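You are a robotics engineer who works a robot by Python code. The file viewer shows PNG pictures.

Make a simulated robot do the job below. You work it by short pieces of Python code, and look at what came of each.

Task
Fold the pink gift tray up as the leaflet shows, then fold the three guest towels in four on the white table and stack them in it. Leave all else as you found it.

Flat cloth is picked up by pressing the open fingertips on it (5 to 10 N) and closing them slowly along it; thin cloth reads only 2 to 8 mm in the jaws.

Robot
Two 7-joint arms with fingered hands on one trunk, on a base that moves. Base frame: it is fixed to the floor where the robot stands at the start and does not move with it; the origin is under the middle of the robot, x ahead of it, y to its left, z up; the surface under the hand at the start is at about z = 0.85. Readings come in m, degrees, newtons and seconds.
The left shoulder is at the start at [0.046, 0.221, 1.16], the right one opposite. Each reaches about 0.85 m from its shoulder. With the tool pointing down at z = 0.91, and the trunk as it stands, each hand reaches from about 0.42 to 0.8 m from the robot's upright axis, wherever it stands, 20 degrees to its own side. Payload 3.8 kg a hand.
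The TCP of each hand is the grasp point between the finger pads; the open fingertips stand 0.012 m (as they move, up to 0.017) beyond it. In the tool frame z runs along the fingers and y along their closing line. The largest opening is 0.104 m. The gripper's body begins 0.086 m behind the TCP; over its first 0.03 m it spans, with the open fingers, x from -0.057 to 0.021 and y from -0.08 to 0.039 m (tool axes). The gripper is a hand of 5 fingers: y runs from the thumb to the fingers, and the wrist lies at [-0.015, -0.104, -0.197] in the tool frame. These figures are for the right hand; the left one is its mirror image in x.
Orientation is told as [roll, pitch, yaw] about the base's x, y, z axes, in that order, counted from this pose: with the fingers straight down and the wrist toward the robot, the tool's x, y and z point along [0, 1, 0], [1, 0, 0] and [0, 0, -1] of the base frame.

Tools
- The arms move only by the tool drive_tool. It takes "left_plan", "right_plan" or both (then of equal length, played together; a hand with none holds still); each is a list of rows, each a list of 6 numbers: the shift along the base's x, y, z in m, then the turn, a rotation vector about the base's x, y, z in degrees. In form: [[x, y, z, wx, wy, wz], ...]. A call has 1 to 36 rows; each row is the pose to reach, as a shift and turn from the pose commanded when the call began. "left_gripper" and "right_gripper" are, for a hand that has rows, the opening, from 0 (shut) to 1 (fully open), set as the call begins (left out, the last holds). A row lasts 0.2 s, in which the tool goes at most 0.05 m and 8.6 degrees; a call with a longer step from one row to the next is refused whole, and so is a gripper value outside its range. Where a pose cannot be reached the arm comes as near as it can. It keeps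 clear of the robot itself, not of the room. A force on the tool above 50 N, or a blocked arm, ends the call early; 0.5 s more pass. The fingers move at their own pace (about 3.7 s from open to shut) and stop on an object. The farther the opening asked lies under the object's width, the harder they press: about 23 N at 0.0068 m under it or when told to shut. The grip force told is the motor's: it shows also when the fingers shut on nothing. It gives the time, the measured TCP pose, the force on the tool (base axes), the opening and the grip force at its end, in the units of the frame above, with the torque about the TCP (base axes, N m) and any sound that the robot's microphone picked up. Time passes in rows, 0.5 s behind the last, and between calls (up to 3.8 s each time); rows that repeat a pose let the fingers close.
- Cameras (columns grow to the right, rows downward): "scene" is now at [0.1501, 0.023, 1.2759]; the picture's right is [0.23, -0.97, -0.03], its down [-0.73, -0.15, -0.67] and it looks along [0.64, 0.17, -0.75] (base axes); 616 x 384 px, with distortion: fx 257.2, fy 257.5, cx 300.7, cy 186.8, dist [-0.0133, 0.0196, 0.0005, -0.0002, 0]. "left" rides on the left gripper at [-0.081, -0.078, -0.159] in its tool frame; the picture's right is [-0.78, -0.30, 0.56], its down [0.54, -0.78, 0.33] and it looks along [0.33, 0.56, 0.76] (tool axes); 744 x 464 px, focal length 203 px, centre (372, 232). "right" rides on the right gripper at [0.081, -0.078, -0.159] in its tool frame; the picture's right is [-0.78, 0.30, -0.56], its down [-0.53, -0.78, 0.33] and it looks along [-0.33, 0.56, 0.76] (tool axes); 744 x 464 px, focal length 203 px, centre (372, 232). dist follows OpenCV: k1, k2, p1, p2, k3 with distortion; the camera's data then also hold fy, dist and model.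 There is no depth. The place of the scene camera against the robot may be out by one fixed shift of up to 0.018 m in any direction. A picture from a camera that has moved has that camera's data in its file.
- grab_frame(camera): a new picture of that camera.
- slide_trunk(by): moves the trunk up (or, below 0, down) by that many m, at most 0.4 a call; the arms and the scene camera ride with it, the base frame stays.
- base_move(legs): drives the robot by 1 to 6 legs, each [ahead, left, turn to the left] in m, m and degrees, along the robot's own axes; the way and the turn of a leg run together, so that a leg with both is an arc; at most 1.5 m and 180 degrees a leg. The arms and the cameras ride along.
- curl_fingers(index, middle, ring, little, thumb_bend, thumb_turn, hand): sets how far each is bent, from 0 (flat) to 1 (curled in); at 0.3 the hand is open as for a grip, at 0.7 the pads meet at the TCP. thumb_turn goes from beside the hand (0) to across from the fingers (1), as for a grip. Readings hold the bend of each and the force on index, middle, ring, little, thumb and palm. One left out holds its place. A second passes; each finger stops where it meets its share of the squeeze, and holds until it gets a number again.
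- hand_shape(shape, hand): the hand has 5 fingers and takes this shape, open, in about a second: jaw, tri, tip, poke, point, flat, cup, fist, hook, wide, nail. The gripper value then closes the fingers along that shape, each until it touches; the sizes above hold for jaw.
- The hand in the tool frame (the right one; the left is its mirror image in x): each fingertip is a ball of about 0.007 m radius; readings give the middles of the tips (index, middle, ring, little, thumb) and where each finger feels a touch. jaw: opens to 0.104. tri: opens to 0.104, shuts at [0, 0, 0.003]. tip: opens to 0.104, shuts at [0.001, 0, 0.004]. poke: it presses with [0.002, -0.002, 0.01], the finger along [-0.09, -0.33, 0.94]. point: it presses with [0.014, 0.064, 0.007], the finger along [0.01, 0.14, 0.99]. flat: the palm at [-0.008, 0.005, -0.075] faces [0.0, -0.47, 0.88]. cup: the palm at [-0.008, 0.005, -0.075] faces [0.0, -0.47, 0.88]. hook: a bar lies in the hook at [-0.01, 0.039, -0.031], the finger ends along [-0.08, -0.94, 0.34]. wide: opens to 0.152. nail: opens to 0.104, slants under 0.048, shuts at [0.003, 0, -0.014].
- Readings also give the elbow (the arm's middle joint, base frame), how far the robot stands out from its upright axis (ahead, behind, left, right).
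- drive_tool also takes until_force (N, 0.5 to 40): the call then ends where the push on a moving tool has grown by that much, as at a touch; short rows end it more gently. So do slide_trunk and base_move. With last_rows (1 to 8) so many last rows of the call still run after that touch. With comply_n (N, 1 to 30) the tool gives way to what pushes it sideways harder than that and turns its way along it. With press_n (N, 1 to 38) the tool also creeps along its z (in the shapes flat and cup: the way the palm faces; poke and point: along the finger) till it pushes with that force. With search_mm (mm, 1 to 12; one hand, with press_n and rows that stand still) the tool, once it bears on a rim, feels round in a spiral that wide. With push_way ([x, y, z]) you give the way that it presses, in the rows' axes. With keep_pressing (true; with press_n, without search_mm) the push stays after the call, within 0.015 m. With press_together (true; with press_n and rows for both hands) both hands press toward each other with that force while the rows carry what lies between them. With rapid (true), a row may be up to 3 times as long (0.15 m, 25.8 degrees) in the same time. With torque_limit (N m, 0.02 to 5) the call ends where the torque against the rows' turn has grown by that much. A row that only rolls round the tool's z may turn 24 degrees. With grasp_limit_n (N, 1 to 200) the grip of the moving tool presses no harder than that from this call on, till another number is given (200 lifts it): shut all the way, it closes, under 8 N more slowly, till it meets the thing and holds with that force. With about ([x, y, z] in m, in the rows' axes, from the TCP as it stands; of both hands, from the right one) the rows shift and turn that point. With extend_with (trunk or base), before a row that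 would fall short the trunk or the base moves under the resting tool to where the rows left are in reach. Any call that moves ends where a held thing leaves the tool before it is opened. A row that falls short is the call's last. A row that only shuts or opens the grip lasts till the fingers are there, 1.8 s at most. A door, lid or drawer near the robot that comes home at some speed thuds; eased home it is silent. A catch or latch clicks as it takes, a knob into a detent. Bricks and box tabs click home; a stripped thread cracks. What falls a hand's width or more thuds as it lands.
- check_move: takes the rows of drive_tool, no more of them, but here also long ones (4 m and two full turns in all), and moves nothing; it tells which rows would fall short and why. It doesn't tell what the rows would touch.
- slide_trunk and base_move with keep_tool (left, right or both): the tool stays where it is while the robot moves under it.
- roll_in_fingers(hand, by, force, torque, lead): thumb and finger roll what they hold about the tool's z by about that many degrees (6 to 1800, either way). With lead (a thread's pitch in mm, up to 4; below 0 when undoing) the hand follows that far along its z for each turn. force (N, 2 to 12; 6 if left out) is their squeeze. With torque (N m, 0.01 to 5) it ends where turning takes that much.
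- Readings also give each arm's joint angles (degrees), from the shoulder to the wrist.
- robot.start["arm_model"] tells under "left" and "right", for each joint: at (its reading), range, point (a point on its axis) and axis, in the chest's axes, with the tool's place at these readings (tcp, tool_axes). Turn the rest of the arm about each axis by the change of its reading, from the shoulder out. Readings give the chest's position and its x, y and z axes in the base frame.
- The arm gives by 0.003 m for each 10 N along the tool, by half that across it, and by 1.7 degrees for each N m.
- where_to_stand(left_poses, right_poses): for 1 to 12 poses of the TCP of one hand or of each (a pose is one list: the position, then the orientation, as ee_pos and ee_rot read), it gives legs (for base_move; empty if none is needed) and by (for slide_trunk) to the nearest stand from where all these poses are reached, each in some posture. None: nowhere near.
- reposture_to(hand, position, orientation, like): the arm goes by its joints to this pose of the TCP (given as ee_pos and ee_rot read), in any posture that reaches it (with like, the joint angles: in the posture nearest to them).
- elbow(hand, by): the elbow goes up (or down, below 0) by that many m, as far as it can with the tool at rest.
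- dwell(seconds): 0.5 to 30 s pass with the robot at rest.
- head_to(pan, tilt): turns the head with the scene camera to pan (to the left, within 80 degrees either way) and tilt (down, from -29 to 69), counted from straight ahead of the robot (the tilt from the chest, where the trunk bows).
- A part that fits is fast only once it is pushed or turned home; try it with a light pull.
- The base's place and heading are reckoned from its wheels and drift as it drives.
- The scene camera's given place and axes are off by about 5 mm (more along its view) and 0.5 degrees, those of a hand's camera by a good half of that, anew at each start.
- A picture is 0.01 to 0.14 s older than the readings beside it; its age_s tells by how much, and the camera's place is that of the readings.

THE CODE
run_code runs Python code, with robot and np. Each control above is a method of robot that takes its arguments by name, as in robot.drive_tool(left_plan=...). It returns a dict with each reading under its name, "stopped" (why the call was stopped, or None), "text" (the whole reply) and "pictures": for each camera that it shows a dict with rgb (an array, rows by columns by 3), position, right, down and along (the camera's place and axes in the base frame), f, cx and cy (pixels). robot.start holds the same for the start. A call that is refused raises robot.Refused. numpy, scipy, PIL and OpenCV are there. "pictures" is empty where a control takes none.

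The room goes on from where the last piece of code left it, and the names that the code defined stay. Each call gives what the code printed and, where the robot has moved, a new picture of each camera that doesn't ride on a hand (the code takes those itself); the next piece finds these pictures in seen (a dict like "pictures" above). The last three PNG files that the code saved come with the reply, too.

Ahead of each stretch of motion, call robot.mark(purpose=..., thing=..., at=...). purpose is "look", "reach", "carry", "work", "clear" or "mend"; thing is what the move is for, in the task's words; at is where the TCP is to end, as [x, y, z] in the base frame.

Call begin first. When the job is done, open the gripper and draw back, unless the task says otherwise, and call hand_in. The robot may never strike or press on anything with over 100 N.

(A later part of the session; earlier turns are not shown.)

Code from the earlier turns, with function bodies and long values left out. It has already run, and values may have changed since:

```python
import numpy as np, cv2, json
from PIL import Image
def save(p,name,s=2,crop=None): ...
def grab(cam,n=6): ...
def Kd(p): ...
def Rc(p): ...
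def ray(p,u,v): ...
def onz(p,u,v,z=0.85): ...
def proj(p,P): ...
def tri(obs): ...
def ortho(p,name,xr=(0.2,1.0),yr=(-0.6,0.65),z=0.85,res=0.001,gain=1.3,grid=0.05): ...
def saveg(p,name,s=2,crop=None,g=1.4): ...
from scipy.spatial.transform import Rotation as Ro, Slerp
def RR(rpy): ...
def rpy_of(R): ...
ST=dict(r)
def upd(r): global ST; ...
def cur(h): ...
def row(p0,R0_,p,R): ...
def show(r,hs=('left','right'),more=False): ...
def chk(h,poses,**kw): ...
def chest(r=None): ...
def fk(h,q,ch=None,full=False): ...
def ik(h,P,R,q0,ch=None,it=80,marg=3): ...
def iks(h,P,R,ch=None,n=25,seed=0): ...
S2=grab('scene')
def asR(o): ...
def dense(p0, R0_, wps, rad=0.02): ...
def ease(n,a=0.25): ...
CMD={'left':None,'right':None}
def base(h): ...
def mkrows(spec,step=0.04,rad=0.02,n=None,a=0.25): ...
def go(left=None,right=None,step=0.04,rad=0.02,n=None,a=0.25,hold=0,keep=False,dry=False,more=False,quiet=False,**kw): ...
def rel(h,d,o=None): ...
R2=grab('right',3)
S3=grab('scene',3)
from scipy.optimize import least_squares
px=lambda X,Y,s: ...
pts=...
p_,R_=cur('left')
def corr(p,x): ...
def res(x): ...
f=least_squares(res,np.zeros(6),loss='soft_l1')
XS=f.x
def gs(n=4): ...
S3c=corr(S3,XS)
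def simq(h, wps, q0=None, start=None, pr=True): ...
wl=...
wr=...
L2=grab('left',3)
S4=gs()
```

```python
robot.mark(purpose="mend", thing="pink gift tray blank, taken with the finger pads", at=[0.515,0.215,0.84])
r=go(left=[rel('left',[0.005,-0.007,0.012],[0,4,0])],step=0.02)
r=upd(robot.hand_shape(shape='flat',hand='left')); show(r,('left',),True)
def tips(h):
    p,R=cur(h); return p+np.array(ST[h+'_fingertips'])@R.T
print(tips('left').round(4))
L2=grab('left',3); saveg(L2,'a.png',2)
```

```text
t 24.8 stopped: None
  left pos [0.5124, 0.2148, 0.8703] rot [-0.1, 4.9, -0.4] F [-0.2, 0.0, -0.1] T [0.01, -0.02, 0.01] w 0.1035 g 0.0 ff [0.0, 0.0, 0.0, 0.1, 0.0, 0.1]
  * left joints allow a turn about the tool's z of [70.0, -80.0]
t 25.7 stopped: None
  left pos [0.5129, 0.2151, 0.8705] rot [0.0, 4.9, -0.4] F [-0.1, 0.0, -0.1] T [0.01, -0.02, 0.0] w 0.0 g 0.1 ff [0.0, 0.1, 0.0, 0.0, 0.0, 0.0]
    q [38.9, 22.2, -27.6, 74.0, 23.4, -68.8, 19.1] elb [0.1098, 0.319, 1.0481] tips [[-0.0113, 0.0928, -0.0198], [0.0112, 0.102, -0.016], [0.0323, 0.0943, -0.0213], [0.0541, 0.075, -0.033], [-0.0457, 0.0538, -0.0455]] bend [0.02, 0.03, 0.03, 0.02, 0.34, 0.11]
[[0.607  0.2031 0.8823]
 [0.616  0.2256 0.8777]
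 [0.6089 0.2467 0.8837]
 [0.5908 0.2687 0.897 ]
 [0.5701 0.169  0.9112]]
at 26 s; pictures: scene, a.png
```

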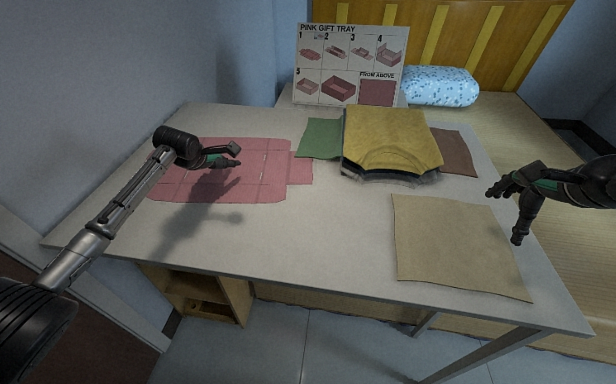

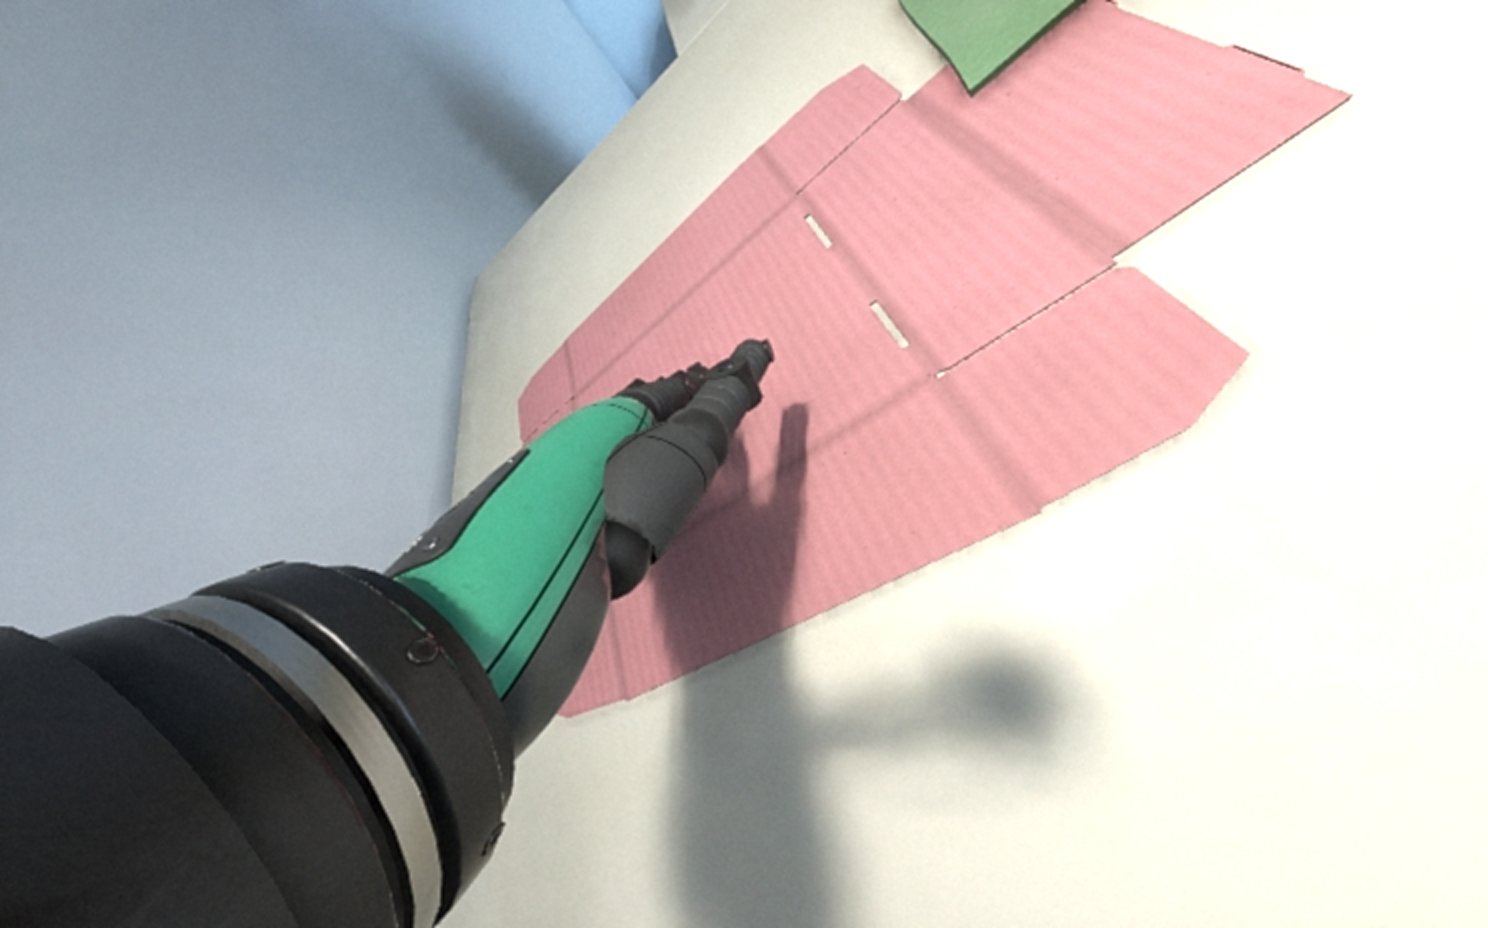

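```python
def go(left=None,right=None,step=0.04,rad=0.02,n=None,a=0.25,hold=0,dry=False,more=False,quiet=False,**kw):
    spec={h:w for h,w in (('left',left),('right',right)) if w is not None}
    rows,ends=mkrows(spec,step,rad,n,a)
    for k in rows: rows[k]+= [rows[k][-1]]*hold
    if dry:
        x=robot.check_move(**rows); print(len(list(rows.values())[0]),'rows;',x['text']); return x
    b0={h:base(h) for h in spec}
    r=upd(robot.drive_tool(**rows,**kw))
    for h in spec:
        p,R=cur(h); F=np.array(r[h+'_contact_force']); T=np.array(r[h+'_torque']); z=R[:,2]
        pe=p-(0.00015*F+0.00015*z*(z@F)); Re=Ro.from_rotvec(-1.7*T,degrees=True).as_matrix()@R
        if not r['stopped'] and 'comply_n' not in kw and np.linalg.norm(ends[h][0]-p)<0.012:
            pc=ends[h][0].copy()
            if 'press_n' in kw:
                w=np.array(kw.get('push_way',z),float); w/=np.linalg.norm(w); pc+=w*(w@(pe-pc))
            CMD[h]=(pc,ends[h][1])
        else:
            same=Ro.from_matrix(ends[h][1]@b0[h][1].T).magnitude()<0.002 and 'comply_n' not in kw
            CMD[h]=(pe,ends[h][1] if same else Re)
    if not quiet: show(r,tuple(spec),more)
    return r
def show(r,hs=('left','right'),more=False):
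    print('t',r['t'],'stopped:',(r['stopped'] or '')[:110])
    for h in hs:
        print(' ',h,'pos',r[h+'_ee_pos'],'rot',r[h+'_ee_rot'],'F',r[h+'_contact_force'],'T',r[h+'_torque'],'w',r[h+'_gripper_width'],'g',r[h+'_grasp_force'],'ff',r[h+'_finger forces'])
        if more: print('    q',r[h+'_joint angles'],'elb',r[h+'_elbow'],'tips',r[h+'_fingertips'],'bend',r[h+'_bend'])
    known=set(robot.start.keys())
    for k in r:
        if k not in known and 'joints allow' not in k and not k.startswith('stopped in'): print('  *',k,r[k])
r=upd(robot.curl_fingers(index=0.06,ring=0.07,little=0.17,hand='left')); print(tips('left').round(4))
CMD['left']=None; CMD['right']=None
r=go(left=[rel('left',[0.012,-0.008,-0.028])],step=0.005,a=0,until_force=3,more=True)
r=go(left=[rel('left',[-0.07,0,0])],step=0.02,press_n=5,push_way=[0,0,-1],more=True)
L2=grab('left',3); S4=gs()
saveg(L2,'a.png',2); saveg(S4,'b.png',3,g=1.2)
```

```text
[[0.6054 0.2042 0.8811]
 [0.6196 0.2252 0.8804]
 [0.6036 0.2471 0.8794]
 [0.5816 0.264  0.8897]
 [0.5724 0.1735 0.9109]]
t 28.9 stopped: stopped in row 7 (left hand): the force on the tool changed by as much as was asked; the commanded pose now li
  left pos [0.5243, 0.2086, 0.8486] rot [0.0, 4.6, -0.4] F [0.8, 0.3, 1.6] T [0.02, -0.16, -0.03] w 0.039 g 0.5 ff [0.0, 0.1, 1.5, 0.1, 0.0, 0.0]
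    q [40.2, 19.7, -28.6, 67.7, 22.1, -64.4, 18.5] elb [0.117, 0.306, 1.0481] tips [[-0.0107, 0.0942, -0.0208], [0.011, 0.1065, -0.0201], [0.0305, 0.0894, -0.0159], [0.0494, 0.0666, -0.0251], [-0.0412, 0.0562, -0.0455]] bend [0.01, 0.0, 0.08, 0.16, 0.32, 0.01]
  * left_touch [None, None, [0.0308, 0.09, -0.0108], None, None]
t 30.2 stopped: 
  left pos [0.4536, 0.208, 0.8467] rot [0.0, 4.0, -0.3] F [-1.3, -0.5, 3.7] T [0.06, -0.33, 0.0] w 0.039 g 2.1 ff [2.1, 1.4, 0.0, 0.0, 0.1, 0.0]
    q [26.4, 26.8, -26.6, 89.3, 20.5, -69.3, 24.8] elb [0.057, 0.34, 1.021] tips [[-0.0113, 0.0913, -0.0187], [0.011, 0.1065, -0.0201], [0.0306, 0.0942, -0.0196], [0.0494, 0.0666, -0.0251], [-0.0412, 0.0562, -0.0455]] bend [0.03, 0.0, 0.04, 0.16, 0.33, 0.05]
  * left_touch [[-0.0116, 0.0933, -0.013], [0.0108, 0.1066, -0.014], None, None, None]
at 30 s; pictures: scene, a.png, b.png
```

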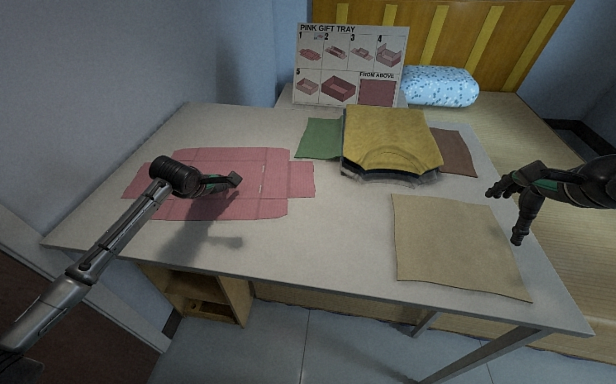

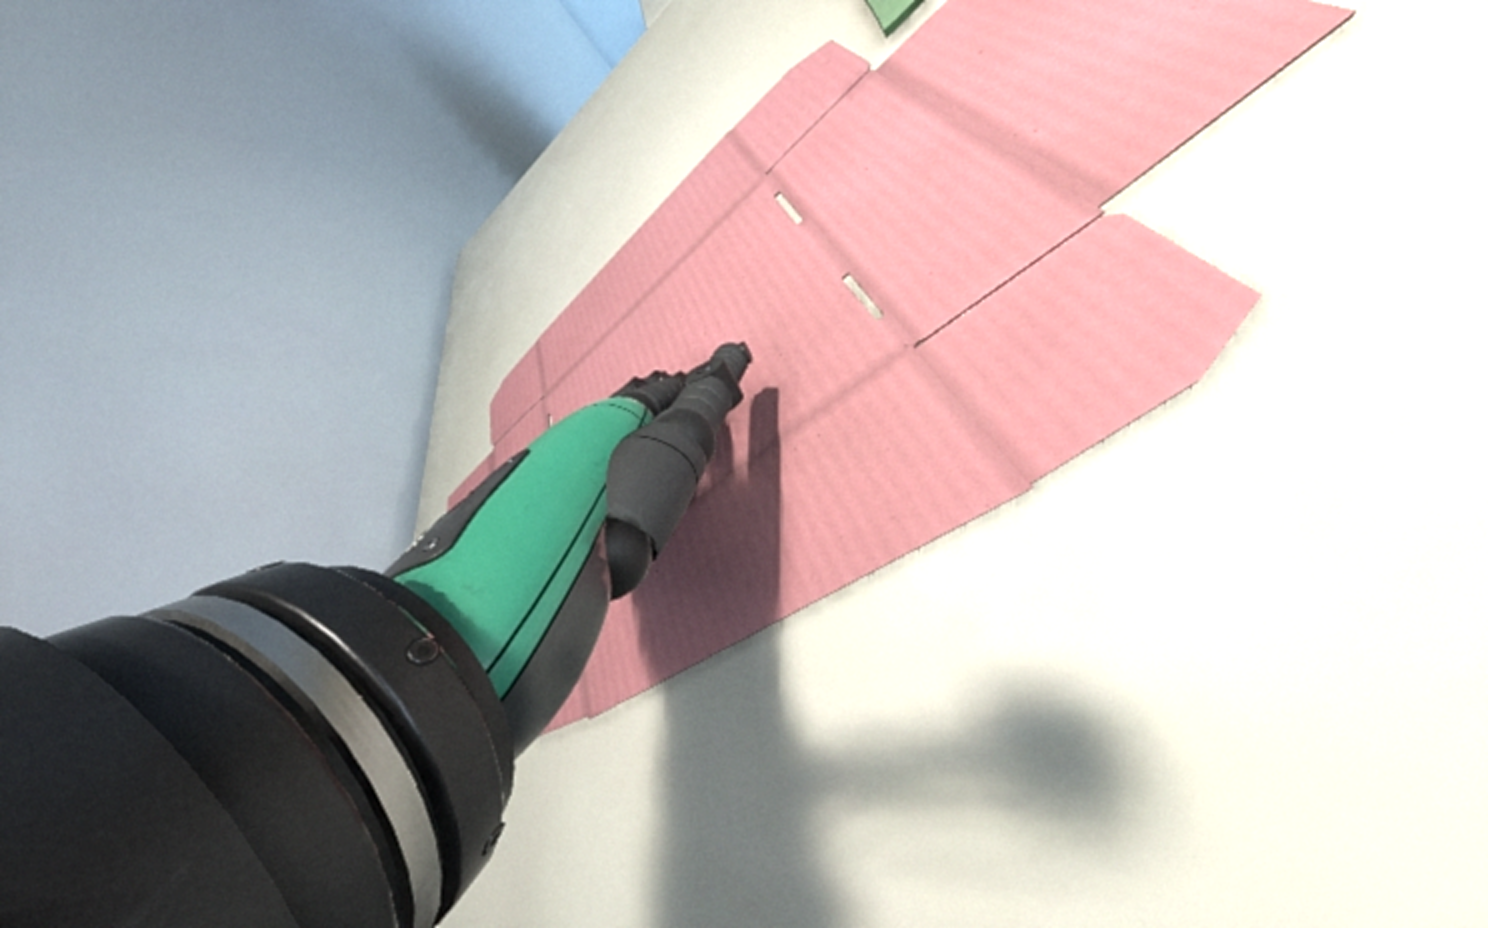

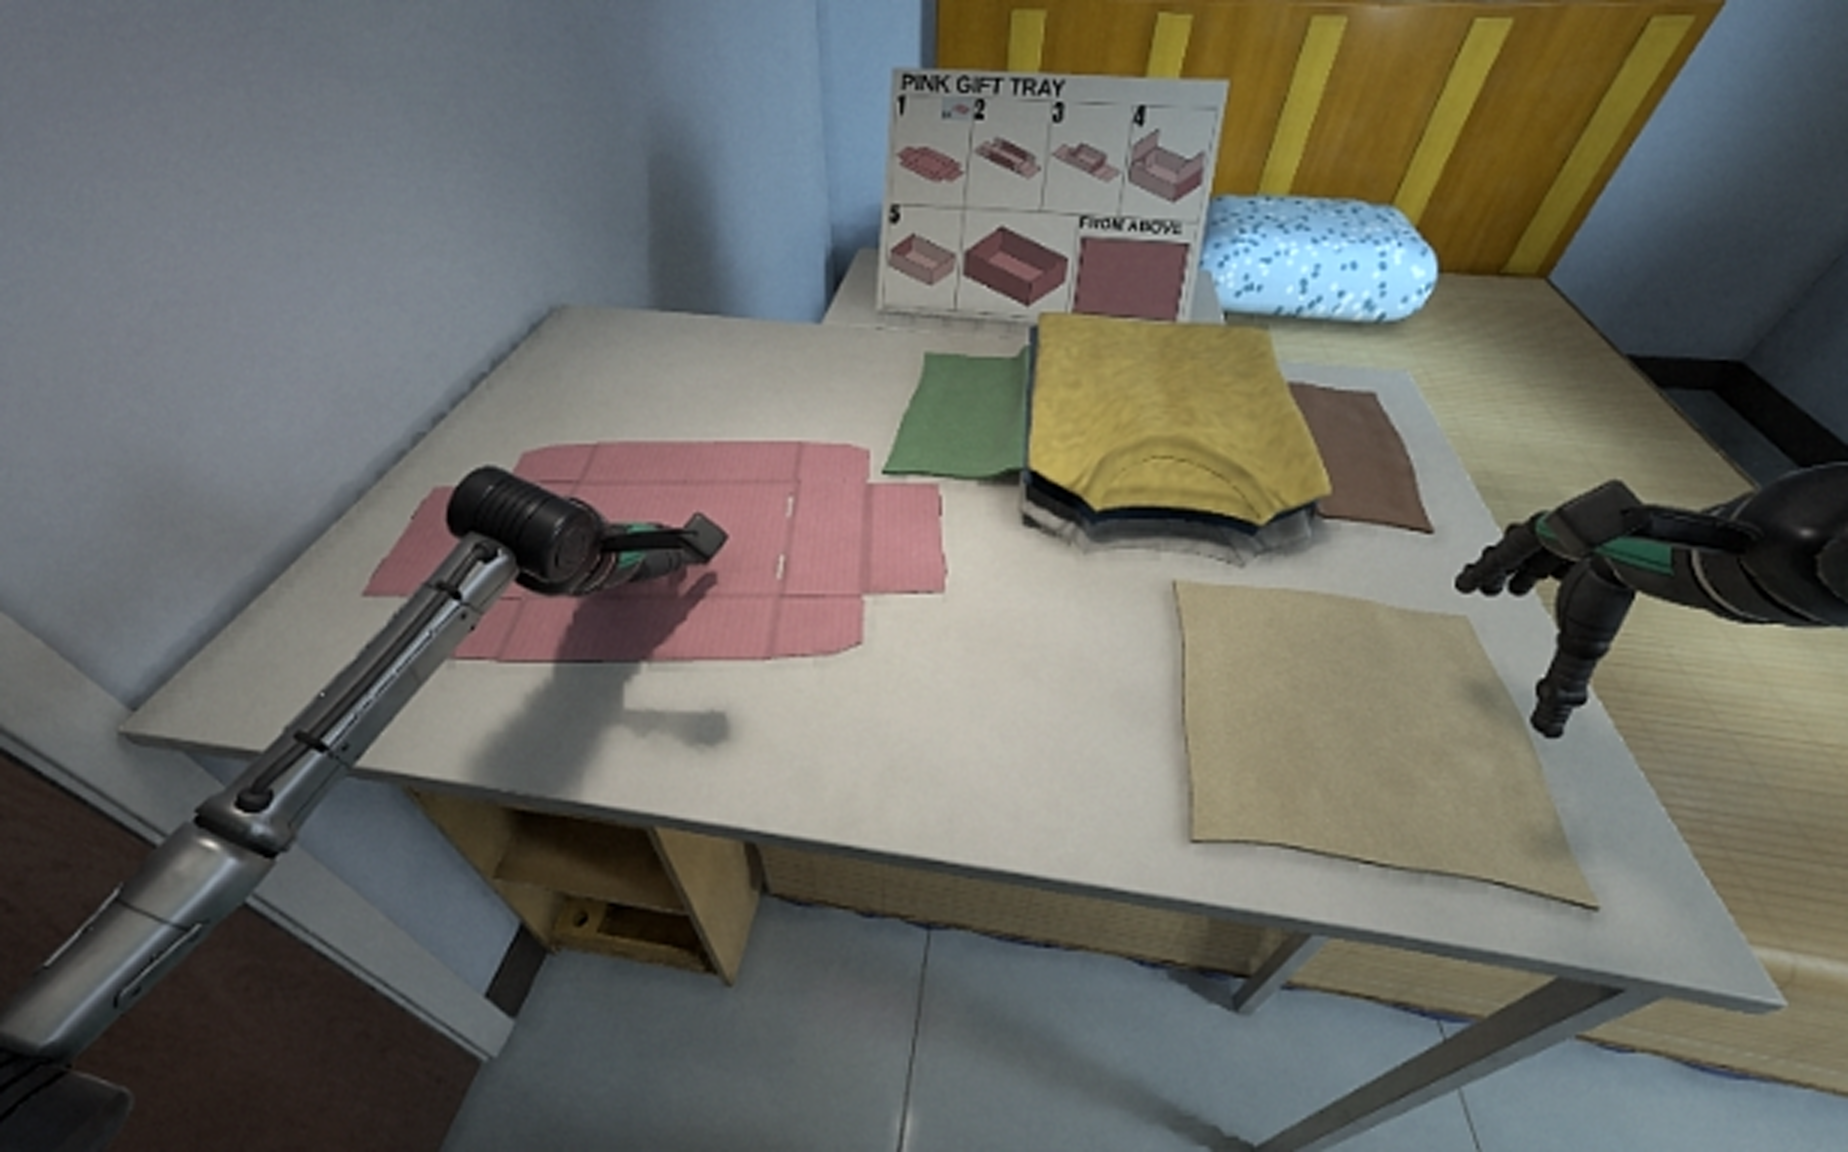

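```python
ZT=0.850
DIM=dict(hl=0.1145,hw=0.081,H=0.072,E=0.076,O=0.0725,S=0.007,I=0.071)
TR=dict(cx=0.565,cy=0.224,yaw=0.0,N=0,F=0,NL=0,NR=0,FL=0,FR=0,L=0,R=0,Li=0,Ri=0)
def T2W(P,t=None):
    t=t or TR; a=np.radians(t['yaw']); R=np.array([[np.cos(a),-np.sin(a),0],[np.sin(a),np.cos(a),0],[0,0,1]])
    return np.array(P,float)@R.T+[t['cx'],t['cy'],ZT]
def W2T(P,t=None):
    t=t or TR; a=np.radians(t['yaw']); R=np.array([[np.cos(a),-np.sin(a),0],[np.sin(a),np.cos(a),0],[0,0,1]])
    return (np.array(P,float)-[t['cx'],t['cy'],ZT])@R
def panels(t=None):
    t=t or TR; D=DIM; hl,hw,H=D['hl'],D['hw'],D['H']; z0=np.array([0,0,0.001]); X,Y,Z=np.eye(3); out={}
    out['base']=[z0+a*hw*X+b*hl*Y for a,b in ((1,1),(1,-1),(-1,-1),(-1,1))]
    for nm,s in (('N',-1),('F',1)):
        a=np.radians(t[nm]); u=s*np.cos(a)*X+np.sin(a)*Z; nrm=-s*np.sin(a)*X+np.cos(a)*Z; o=z0+s*hw*X
        out[nm]=[o+hl*Y,o+hl*Y+H*u,o-hl*Y+H*u,o-hl*Y]
        for e,k in (('L',1),('R',-1)):
            b=np.radians(t[nm+e]); v=k*np.cos(b)*Y+np.sin(b)*nrm; q=o+k*(hl-0.001)*Y
            out[nm+e]=[q+0.001*u,q+(H-0.002)*u,q+(H-0.004)*u+0.052*v,q+(H-0.016)*u+D['E']*v,q+0.002*u+D['E']*v]
    for nm,k in (('L',1),('R',-1)):
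        a=np.radians(t[nm]); b=np.radians(t[nm+'i']); d=lambda a:k*np.cos(a)*Y+np.sin(a)*Z
        o=z0+k*hl*Y; p1=o+D['O']*d(a); p2=p1+D['S']*d(a+b/2); p3=p2+D['I']*d(a+b); w=hw-0.003
        out[nm]=[o+hw*X,p1+hw*X,p1-hw*X,o-hw*X]; out[nm+'i']=[p2+w*X,p3+w*X,p3-w*X,p2-w*X]
    return {k:T2W(v,t) for k,v in out.items()}
def ovl(p,name,s=2,crop=None,g=1.2,t=None,pts=None,draw=True):
    im=np.clip(p['rgb']*g,0,255).astype(np.uint8); ox,oy=(crop[0],crop[1]) if crop else (0,0)
    if crop: im=im[crop[1]:crop[3],crop[0]:crop[2]]
    im=cv2.resize(im,None,fx=s,fy=s,interpolation=cv2.INTER_CUBIC)
    f=lambda P:((proj(p,P)-[ox,oy]+0.5)*s-0.5)
    if draw:
      for k,P in panels(t).items():
        for i in range(len(P)):
            uv=f(np.linspace(P[i],P[(i+1)%len(P)],8))
            if np.abs(uv).max()<8000: cv2.polylines(im,[np.round(uv).astype(np.int32)],False,(0,255,255),1,cv2.LINE_AA)
    if pts is not None:
        for u,v in f(pts): cv2.circle(im,(int(u),int(v)),3,(255,255,0),1)
    Image.fromarray(im).save(name)
r=go(left=[rel('left',[-0.05,-0.02,0]),rel('left',[-0.157,-0.13,0])],step=0.025,press_n=5,push_way=[0,0,-1],more=True)
L2=grab('left',3); S4=gs()
ortho(S4,'a.png',xr=(0.2,0.7),yr=(-0.3,0.5),res=0.0005); ortho(L2,'b.png',xr=(0.2,0.7),yr=(-0.3,0.5),res=0.0005,gain=1)
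```

```text
t 32.7 stopped: 
  left pos [0.2979, 0.0792, 0.8497] rot [0.4, 3.6, 0.3] F [1.1, 2.3, 7.8] T [0.22, -0.72, 0.17] w 0.0385 g 4.6 ff [0.0, 0.2, 7.6, 0.0, 0.0, 0.0]
    q [8.3, 22.5, -38.4, 118.5, -1.7, -83.9, 43.9] elb [-0.024, 0.3161, 0.9811] tips [[-0.012, 0.0943, -0.0221], [0.0107, 0.1063, -0.0201], [0.0307, 0.0903, -0.0171], [0.0494, 0.0666, -0.0251], [-0.0412, 0.0562, -0.0455]] bend [0.0, 0.0, 0.07, 0.16, 0.32, 0.01]
  * left_touch [None, [0.0108, 0.1069, -0.0127], [0.0308, 0.0891, -0.0119], None, None]
at 33 s; pictures: scene, a.png, b.png
```

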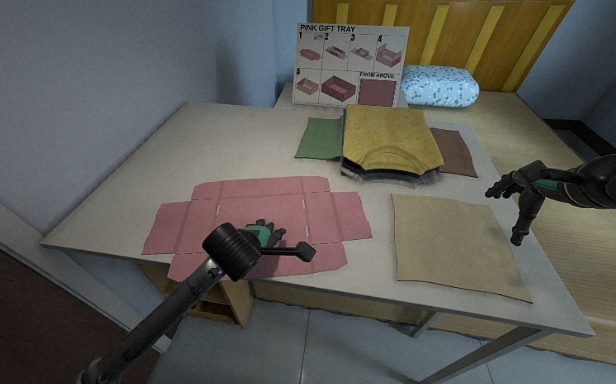

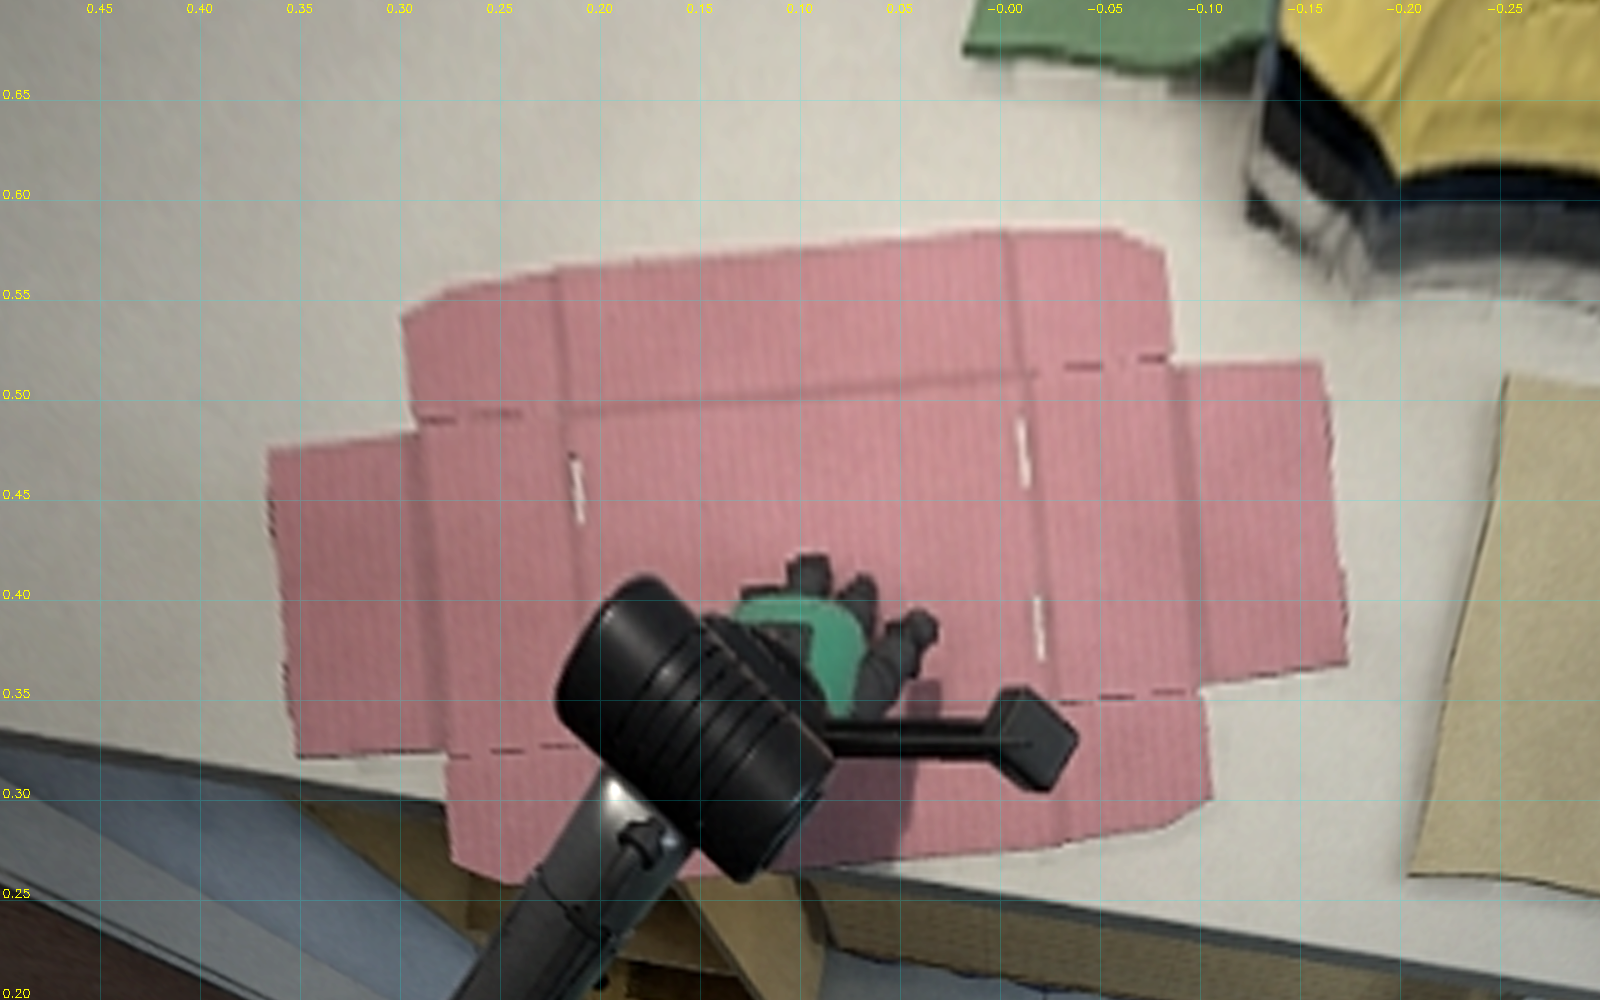

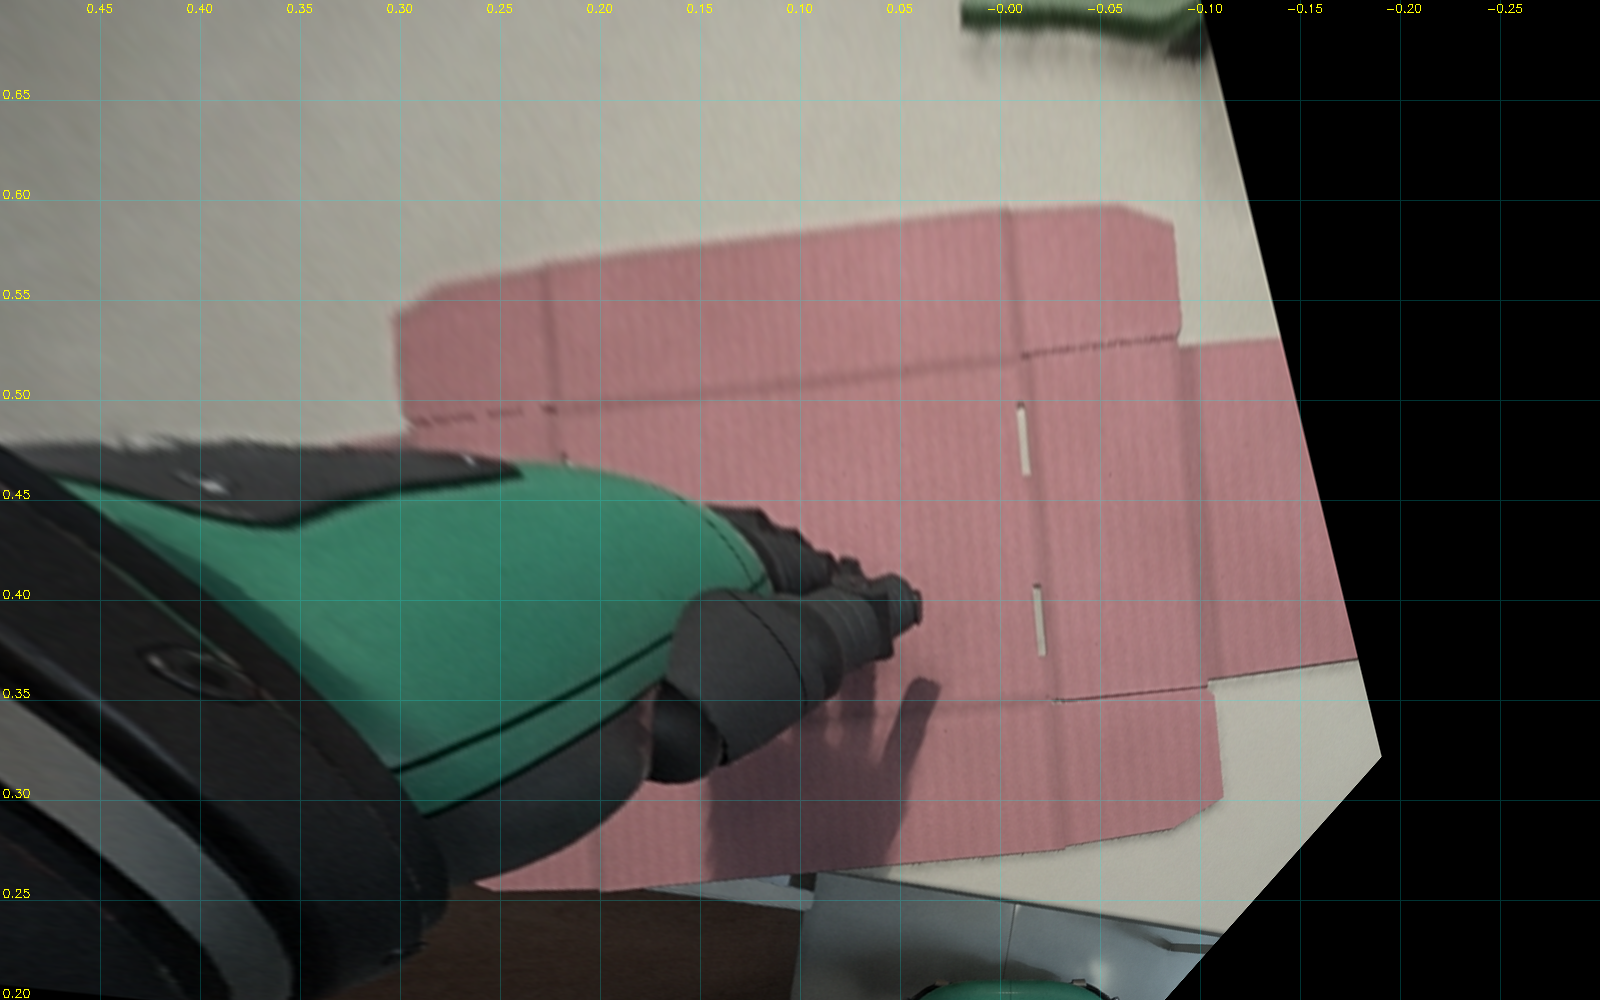

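```python
TR.update(cx=0.4225,cy=0.095,yaw=4.9)
hold_R=T2W([-0.017,-0.035,0.0]); print(hold_R)
wl=[rel('left',[0,0.01,0.04]),([0.285,0.20,0.93],[0,-15,-5])]
wr=[([0.40,-0.16,0.96],[0,-1.5,60]),(hold_R+[0,-0.01,0.07],[0,-1.5,88]),(hold_R+[0,0,0.03],[0,-1.5,90])]
simq('right',wr); simq('left',wl)
go(left=wl,right=wr,dry=True,rad=0.04)
```

```text
[0.40855172 0.05867583 0.85      ]
[ 0.4  -0.16  0.96] [ 0. -1. 60.] q [ 121.   47. -144.  110.  -98.   14. -169.] elb [ 0.12 -0.42  1.33] err 0.048
[0.409 0.049 0.92 ] [ 0. -1. 88.] q [ 108.    8. -144.   77. -161.  -27. -103.] elb [ 0.21 -0.25  1.31] err 0.066
[0.409 0.059 0.88 ] [ 0. -1. 90.] q [ 102.    5. -144.   71. -161.  -28. -106.] elb [ 0.22 -0.23  1.28] err 0.034
[0.297 0.089 0.887] [-0.  5. -0.] q [ 10.  23. -35. 123.   3. -90.  41.] elb [-0.01  0.32  0.99] err 0.0
[0.285 0.2   0.93 ] [ -0. -15.  -5.] q [-18.  50. -12. 141.   5. -59.  45.] elb [-0.12  0.44  1.06] err 0.0
20 rows; right hand would fall short: row 12, 13, 14, 15, 16, 17, 18, 19, 20 (row 12: joint 2, 5 at its end (1 is at the shoulder); short by 0.019 m and 4.0 degrees; another posture of the arm reaches the last pose; with extend_with the robot looks for a place from which the rows are in reach)
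left fingertips at the last pose, as now bent (base frame): [[0.369, 0.181, 0.974], [0.382, 0.203, 0.975], [0.369, 0.224, 0.967], [0.345, 0.245, 0.969], [0.323, 0.155, 0.987]]
right fingertips at the last pose, as now bent (base frame): [[0.403, 0.118, 0.879], [0.42, 0.118, 0.879], [0.437, 0.118, 0.882], [0.452, 0.115, 0.901], [0.409, 0.0, 0.877]]
at 33 s; pictures: scene
```

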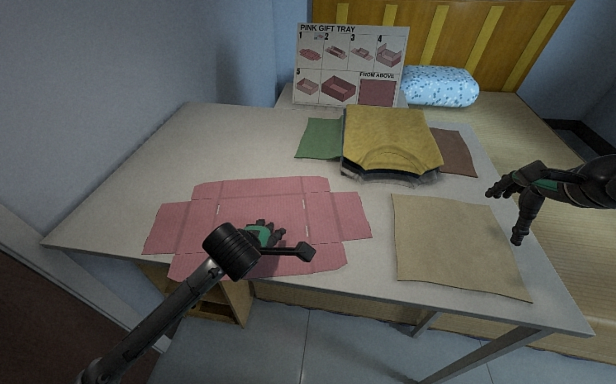

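```python
def jpath(h,q1,q0=None,n=11):
    q0=np.array(q0 if q0 is not None else ST[h+'_joint angles'],float)
    for s in np.linspace(0,1,n):
        P,T,pts,ax=fk(h,q0+s*(np.array(q1)-q0),None,True); sg=1 if h=='right' else -1
        print(round(s,1),'tcp',P.round(2),'cam',(P+T@[0.081*sg,-0.078,-0.159]).round(2),'wr',pts[5].round(2),'elb',pts[3].round(2))
Pt=np.array([0.40,-0.12,0.98]); ot=[0,-1.5,75]
for q0 in ([45,25,-40,80,75,-75,-60],[50,45,-50,100,80,-70,-40]):
    q,e=ik('right',Pt,RR(ot),q0); print(q.round(),e)
jpath('right',q)
simq('right',[(hold_R+[0,0,0.03],[0,-1.5,90]),([0.39,-0.16,0.87],[0,-20,95]),([0.41,-0.03,1.0],[0,0,95])],q0=q,start=(Pt,RR(ot)))
```

```text
[ 44.  35. -34.  93.  76. -81. -41.] 3.1260104173248352e-06
[ 52.  42. -48.  93.  85. -72. -40.] 1.0169414870463645e-05
0.0 tcp [ 0.34 -0.41  0.96] cam [ 0.28 -0.31  1.12] wr [ 0.24 -0.4   1.16] elb [-0.06 -0.51  1.25]
0.1 tcp [ 0.38 -0.3   0.99] cam [ 0.31 -0.3   1.18] wr [ 0.26 -0.39  1.17] elb [-0.03 -0.51  1.24]
0.2 tcp [ 0.41 -0.23  1.06] cam [ 0.35 -0.3   1.23] wr [ 0.28 -0.37  1.17] elb [-0.01 -0.51  1.24]
0.3 tcp [ 0.45 -0.19  1.13] cam [ 0.38 -0.33  1.25] wr [ 0.3  -0.35  1.18] elb [ 0.01 -0.5   1.23]
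0.4 tcp [ 0.5  -0.19  1.2 ] cam [ 0.4  -0.36  1.24] wr [ 0.32 -0.33  1.18] elb [ 0.03 -0.49  1.22]
0.5 tcp [ 0.54 -0.22  1.22] cam [ 0.42 -0.37  1.19] wr [ 0.33 -0.31  1.18] elb [ 0.05 -0.48  1.21]
0.6 tcp [ 0.57 -0.26  1.19] cam [ 0.41 -0.36  1.14] wr [ 0.35 -0.29  1.19] elb [ 0.07 -0.47  1.19]
0.7 tcp [ 0.57 -0.27  1.12] cam [ 0.39 -0.32  1.1 ] wr [ 0.36 -0.27  1.19] elb [ 0.09 -0.45  1.18]
0.8 tcp [ 0.54 -0.25  1.05] cam [ 0.35 -0.26  1.08] wr [ 0.37 -0.25  1.18] elb [ 0.1  -0.44  1.16]
0.9 tcp [ 0.48 -0.19  0.99] cam [ 0.32 -0.21  1.1 ] wr [ 0.38 -0.24  1.18] elb [ 0.11 -0.42  1.14]
1.0 tcp [ 0.4  -0.12  0.98] cam [ 0.3  -0.18  1.14] wr [ 0.39 -0.23  1.17] elb [ 0.11 -0.4   1.12]
[0.409 0.059 0.88 ] [ 0. -1. 90.] q [ 56.  11. -60.  64.  79. -66. -54.] elb [ 0.17 -0.25  1.09] err 0.0
[ 0.39 -0.16  0.87] [  0. -20.  95.] q [ 42.  35. -41.  64. 107. -80. -91.] elb [ 0.1  -0.37  1.08] err 0.0
[ 0.41 -0.03  1.  ] [ 0.  0. 95.] q [ 63.  25. -54.  77.  88. -82. -53.] elb [ 0.17 -0.32  1.13] err 0.0
at 33 s; pictures: none, as the robot has not moved
```

```python
robot.mark(purpose="reach", thing="base of the pink gift tray, to hold it down", at=[float(v) for v in hold_R+[0,0,0.013]])
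r=upd(robot.reposture_to(hand='right',position=[0.40,-0.12,0.98],orientation=[0,-1.5,75],like=[44,35,-34,93,76,-81,-41])); CMD['right']=None; show(r,more=True)
wl=[rel('left',[0,0.015,0.035]),([0.295,0.20,0.90],[0,-15,-5])]
wr=[(hold_R+[0,-0.02,0.07],[0,-1.5,90]),(hold_R+[0,0,0.026],[0,-1.5,93])]
x=go(left=wl,right=wr,dry=True,rad=0.04)
if 'every row' in x['text']:
    r=go(left=wl,right=wr,rad=0.04,more=True)
    r=go(right=[rel('right',[0,0,-0.02])],step=0.004,a=0,until_force=3)
    r=go(right=[rel('right',[0,0,0])],n=1,hold=4,press_n=10,keep_pressing=True,more=True)
    r=upd(robot.hand_shape(shape='nail',hand='left')); show(r,more=True)
S4=gs(); R3=grab('right',3); L2=grab('left',3)
ovl(S4,'a.png',4,crop=(100,130,420,330)); ovl(R3,'b.png',2); ovl(L2,'c.png',2,g=1)
```

```text
t 37.4 stopped: 
  left pos [0.2976, 0.0784, 0.8493] rot [0.3, 3.6, 0.1] F [1.2, 0.9, 7.7] T [0.24, -0.72, 0.06] w 0.038 g 3.6 ff [0.0, 0.4, 7.3, 0.1, 0.1, 0.1]
    q [8.3, 22.6, -38.4, 118.5, -1.6, -83.6, 43.9] elb [-0.024, 0.3161, 0.982] tips [[-0.0134, 0.0942, -0.0213], [0.0107, 0.1063, -0.0201], [0.0307, 0.0903, -0.0171], [0.0494, 0.0666, -0.0251], [-0.0412, 0.0562, -0.0455]] bend [0.0, 0.0, 0.07, 0.16, 0.32, 0.01]
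  right pos [0.3998, -0.1198, 0.9799] rot [-0.1, -1.6, 75.1] F [-0.2, 0.1, 0.2] T [-0.02, -0.03, 0.0] w 0.1037 g 0.0 ff [0.1, 0.0, 0.0, 0.0, 0.0, 0.0]
    q [43.7, 35.2, -34.6, 93.4, 76.4, -80.3, -41.2] elb [0.1049, -0.3761, 1.0841] tips [[0.0056, 0.0592, 0.0032], [-0.0112, 0.0594, 0.0032], [-0.0282, 0.0593, -0.0006], [-0.0431, 0.0568, -0.0191], [-0.0006, -0.0592, 0.0011]] bend [0.3, 0.3, 0.3, 0.3, 0.3, 0.97]
  * left_touch [None, [0.0105, 0.1068, -0.0132], [0.0307, 0.0895, -0.0118], None, None]
7 rows; every row is in reach
left fingertips at the last pose, as now bent (base frame): [[0.378, 0.18, 0.944], [0.392, 0.203, 0.945], [0.379, 0.224, 0.937], [0.355, 0.245, 0.939], [0.333, 0.155, 0.957]]
right fingertips at the last pose, as now bent (base frame): [[0.4, 0.117, 0.875], [0.417, 0.118, 0.875], [0.434, 0.119, 0.877], [0.449, 0.117, 0.896], [0.412, 0.0, 0.873]]
t 39.4 stopped: 
  left pos [0.294, 0.1992, 0.899] rot [-0.1, -14.7, -4.9] F [0.1, -0.2, 0.1] T [0.04, 0.03, 0.01] w 0.038 g 0.0 ff [0.1, 0.0, 0.0, 0.0, 0.0, 0.0]
    q [-16.4, 47.8, -15.8, 135.5, 1.6, -55.5, 46.0] elb [-0.1128, 0.432, 1.0552] tips [[-0.0134, 0.0942, -0.0213], [0.011, 0.1066, -0.0189], [0.0307, 0.0903, -0.0171], [0.0494, 0.0666, -0.0251], [-0.0412, 0.0562, -0.0455]] bend [0.0, 0.0, 0.07, 0.16, 0.32, 0.02]
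  right pos [0.4085, 0.0585, 0.876] rot [-0.1, -1.3, 92.8] F [0.0, 0.1, 0.1] T [-0.02, -0.02, 0.0] w 0.1037 g 0.1 ff [0.0, 0.1, 0.0, 0.0, 0.0, 0.0]
    q [50.8, 6.6, -49.0, 61.5, 70.3, -72.5, -59.9] elb [0.1549, -0.2332, 1.0741] tips [[0.0056, 0.0592, 0.0032], [-0.0112, 0.0594, 0.0032], [-0.0282, 0.0593, -0.0006], [-0.0431, 0.0568, -0.0191], [-0.0006, -0.0592, 0.0011]] bend [0.3, 0.3, 0.3, 0.3, 0.3, 0.97]
t 41.3 stopped: stopped in row 6 (right hand): the force on the tool changed by as much as was asked; the commanded pose now l
  right pos [0.4087, 0.059, 0.8591] rot [-0.2, -1.3, 92.8] F [0.0, 0.1, 2.1] T [-0.03, -0.02, -0.01] w 0.104 g 0.0 ff [0.1, 1.2, 0.1, 0.1, 1.1, 0.1]
  * right_touch [None, [-0.0058, 0.0615, 0.0121], None, None, [0.0, -0.0603, 0.0081]]
t 42.8 stopped: 
  right pos [0.4085, 0.059, 0.8578] rot [0.0, -1.5, 93.0] F [-0.6, -1.4, 10.7] T [-0.22, -0.04, 0.08] w 0.0967 g 0.1 ff [0.0, 3.7, 0.0, 0.1, 7.2, 0.0]
    q [50.2, 5.4, -49.0, 57.9, 70.5, -70.9, -62.8] elb [0.1531, -0.2269, 1.0721] tips [[0.0056, 0.0592, 0.0032], [-0.0109, 0.0607, 0.0031], [-0.0282, 0.0593, -0.0006], [-0.0431, 0.0568, -0.0191], [-0.0004, -0.0598, 0.0008]] bend [0.3, 0.3, 0.3, 0.3, 0.35, 0.97]
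  * left_mean force [0.2, -0.21, 0.03]
  * right_mean force [-0.73, -0.7, 8.04]
  * right_still pressing with 10
  * right_touch [None, [-0.0086, 0.0621, 0.0107], None, None, [0.0023, -0.0643, 0.0069]]
t 43.7 stopped: 
  left pos [0.293, 0.199, 0.8991] rot [-0.1, -14.7, -4.9] F [0.2, -0.1, 0.1] T [0.03, 0.04, 0.0] w 0.092 g 0.0 ff [0.0, 0.1, 0.1, 0.0, 0.1, 0.0]
    q [-16.4, 47.7, -15.9, 135.5, 1.6, -55.6, 45.9] elb [-0.113, 0.4321, 1.054] tips [[0.0, 0.0591, 0.002], [0.0088, -0.0029, -0.0433], [0.0252, -0.0069, -0.0494], [0.0377, -0.0089, -0.0571], [-0.0088, -0.051, 0.0049]] bend [0.31, 0.9, 0.92, 0.93, 0.34, 0.93]
  right pos [0.4085, 0.0586, 0.8581] rot [0.0, -1.5, 93.0] F [-1.0, -1.9, 10.7] T [-0.16, -0.03, 0.07] w 0.0967 g 0.1 ff [0.0, 4.1, 0.1, 0.1, 6.3, 0.1]
    q [50.2, 5.5, -49.0, 57.9, 70.5, -71.0, -62.8] elb [0.1531, -0.2269, 1.0721] tips [[0.0056, 0.0592, 0.0032], [-0.0116, 0.06, 0.0039], [-0.0282, 0.0593, -0.0006], [-0.0431, 0.0568, -0.0191], [-0.0004, -0.0598, 0.0008]] bend [0.3, 0.3, 0.3, 0.3, 0.36, 0.97]
  * right_still pressing with 10
  * right_touch [None, [-0.0088, 0.0628, 0.0108], None, None, [0.0018, -0.0643, 0.0077]]
at 44 s; pictures: scene, a.png, b.png, c.png
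```

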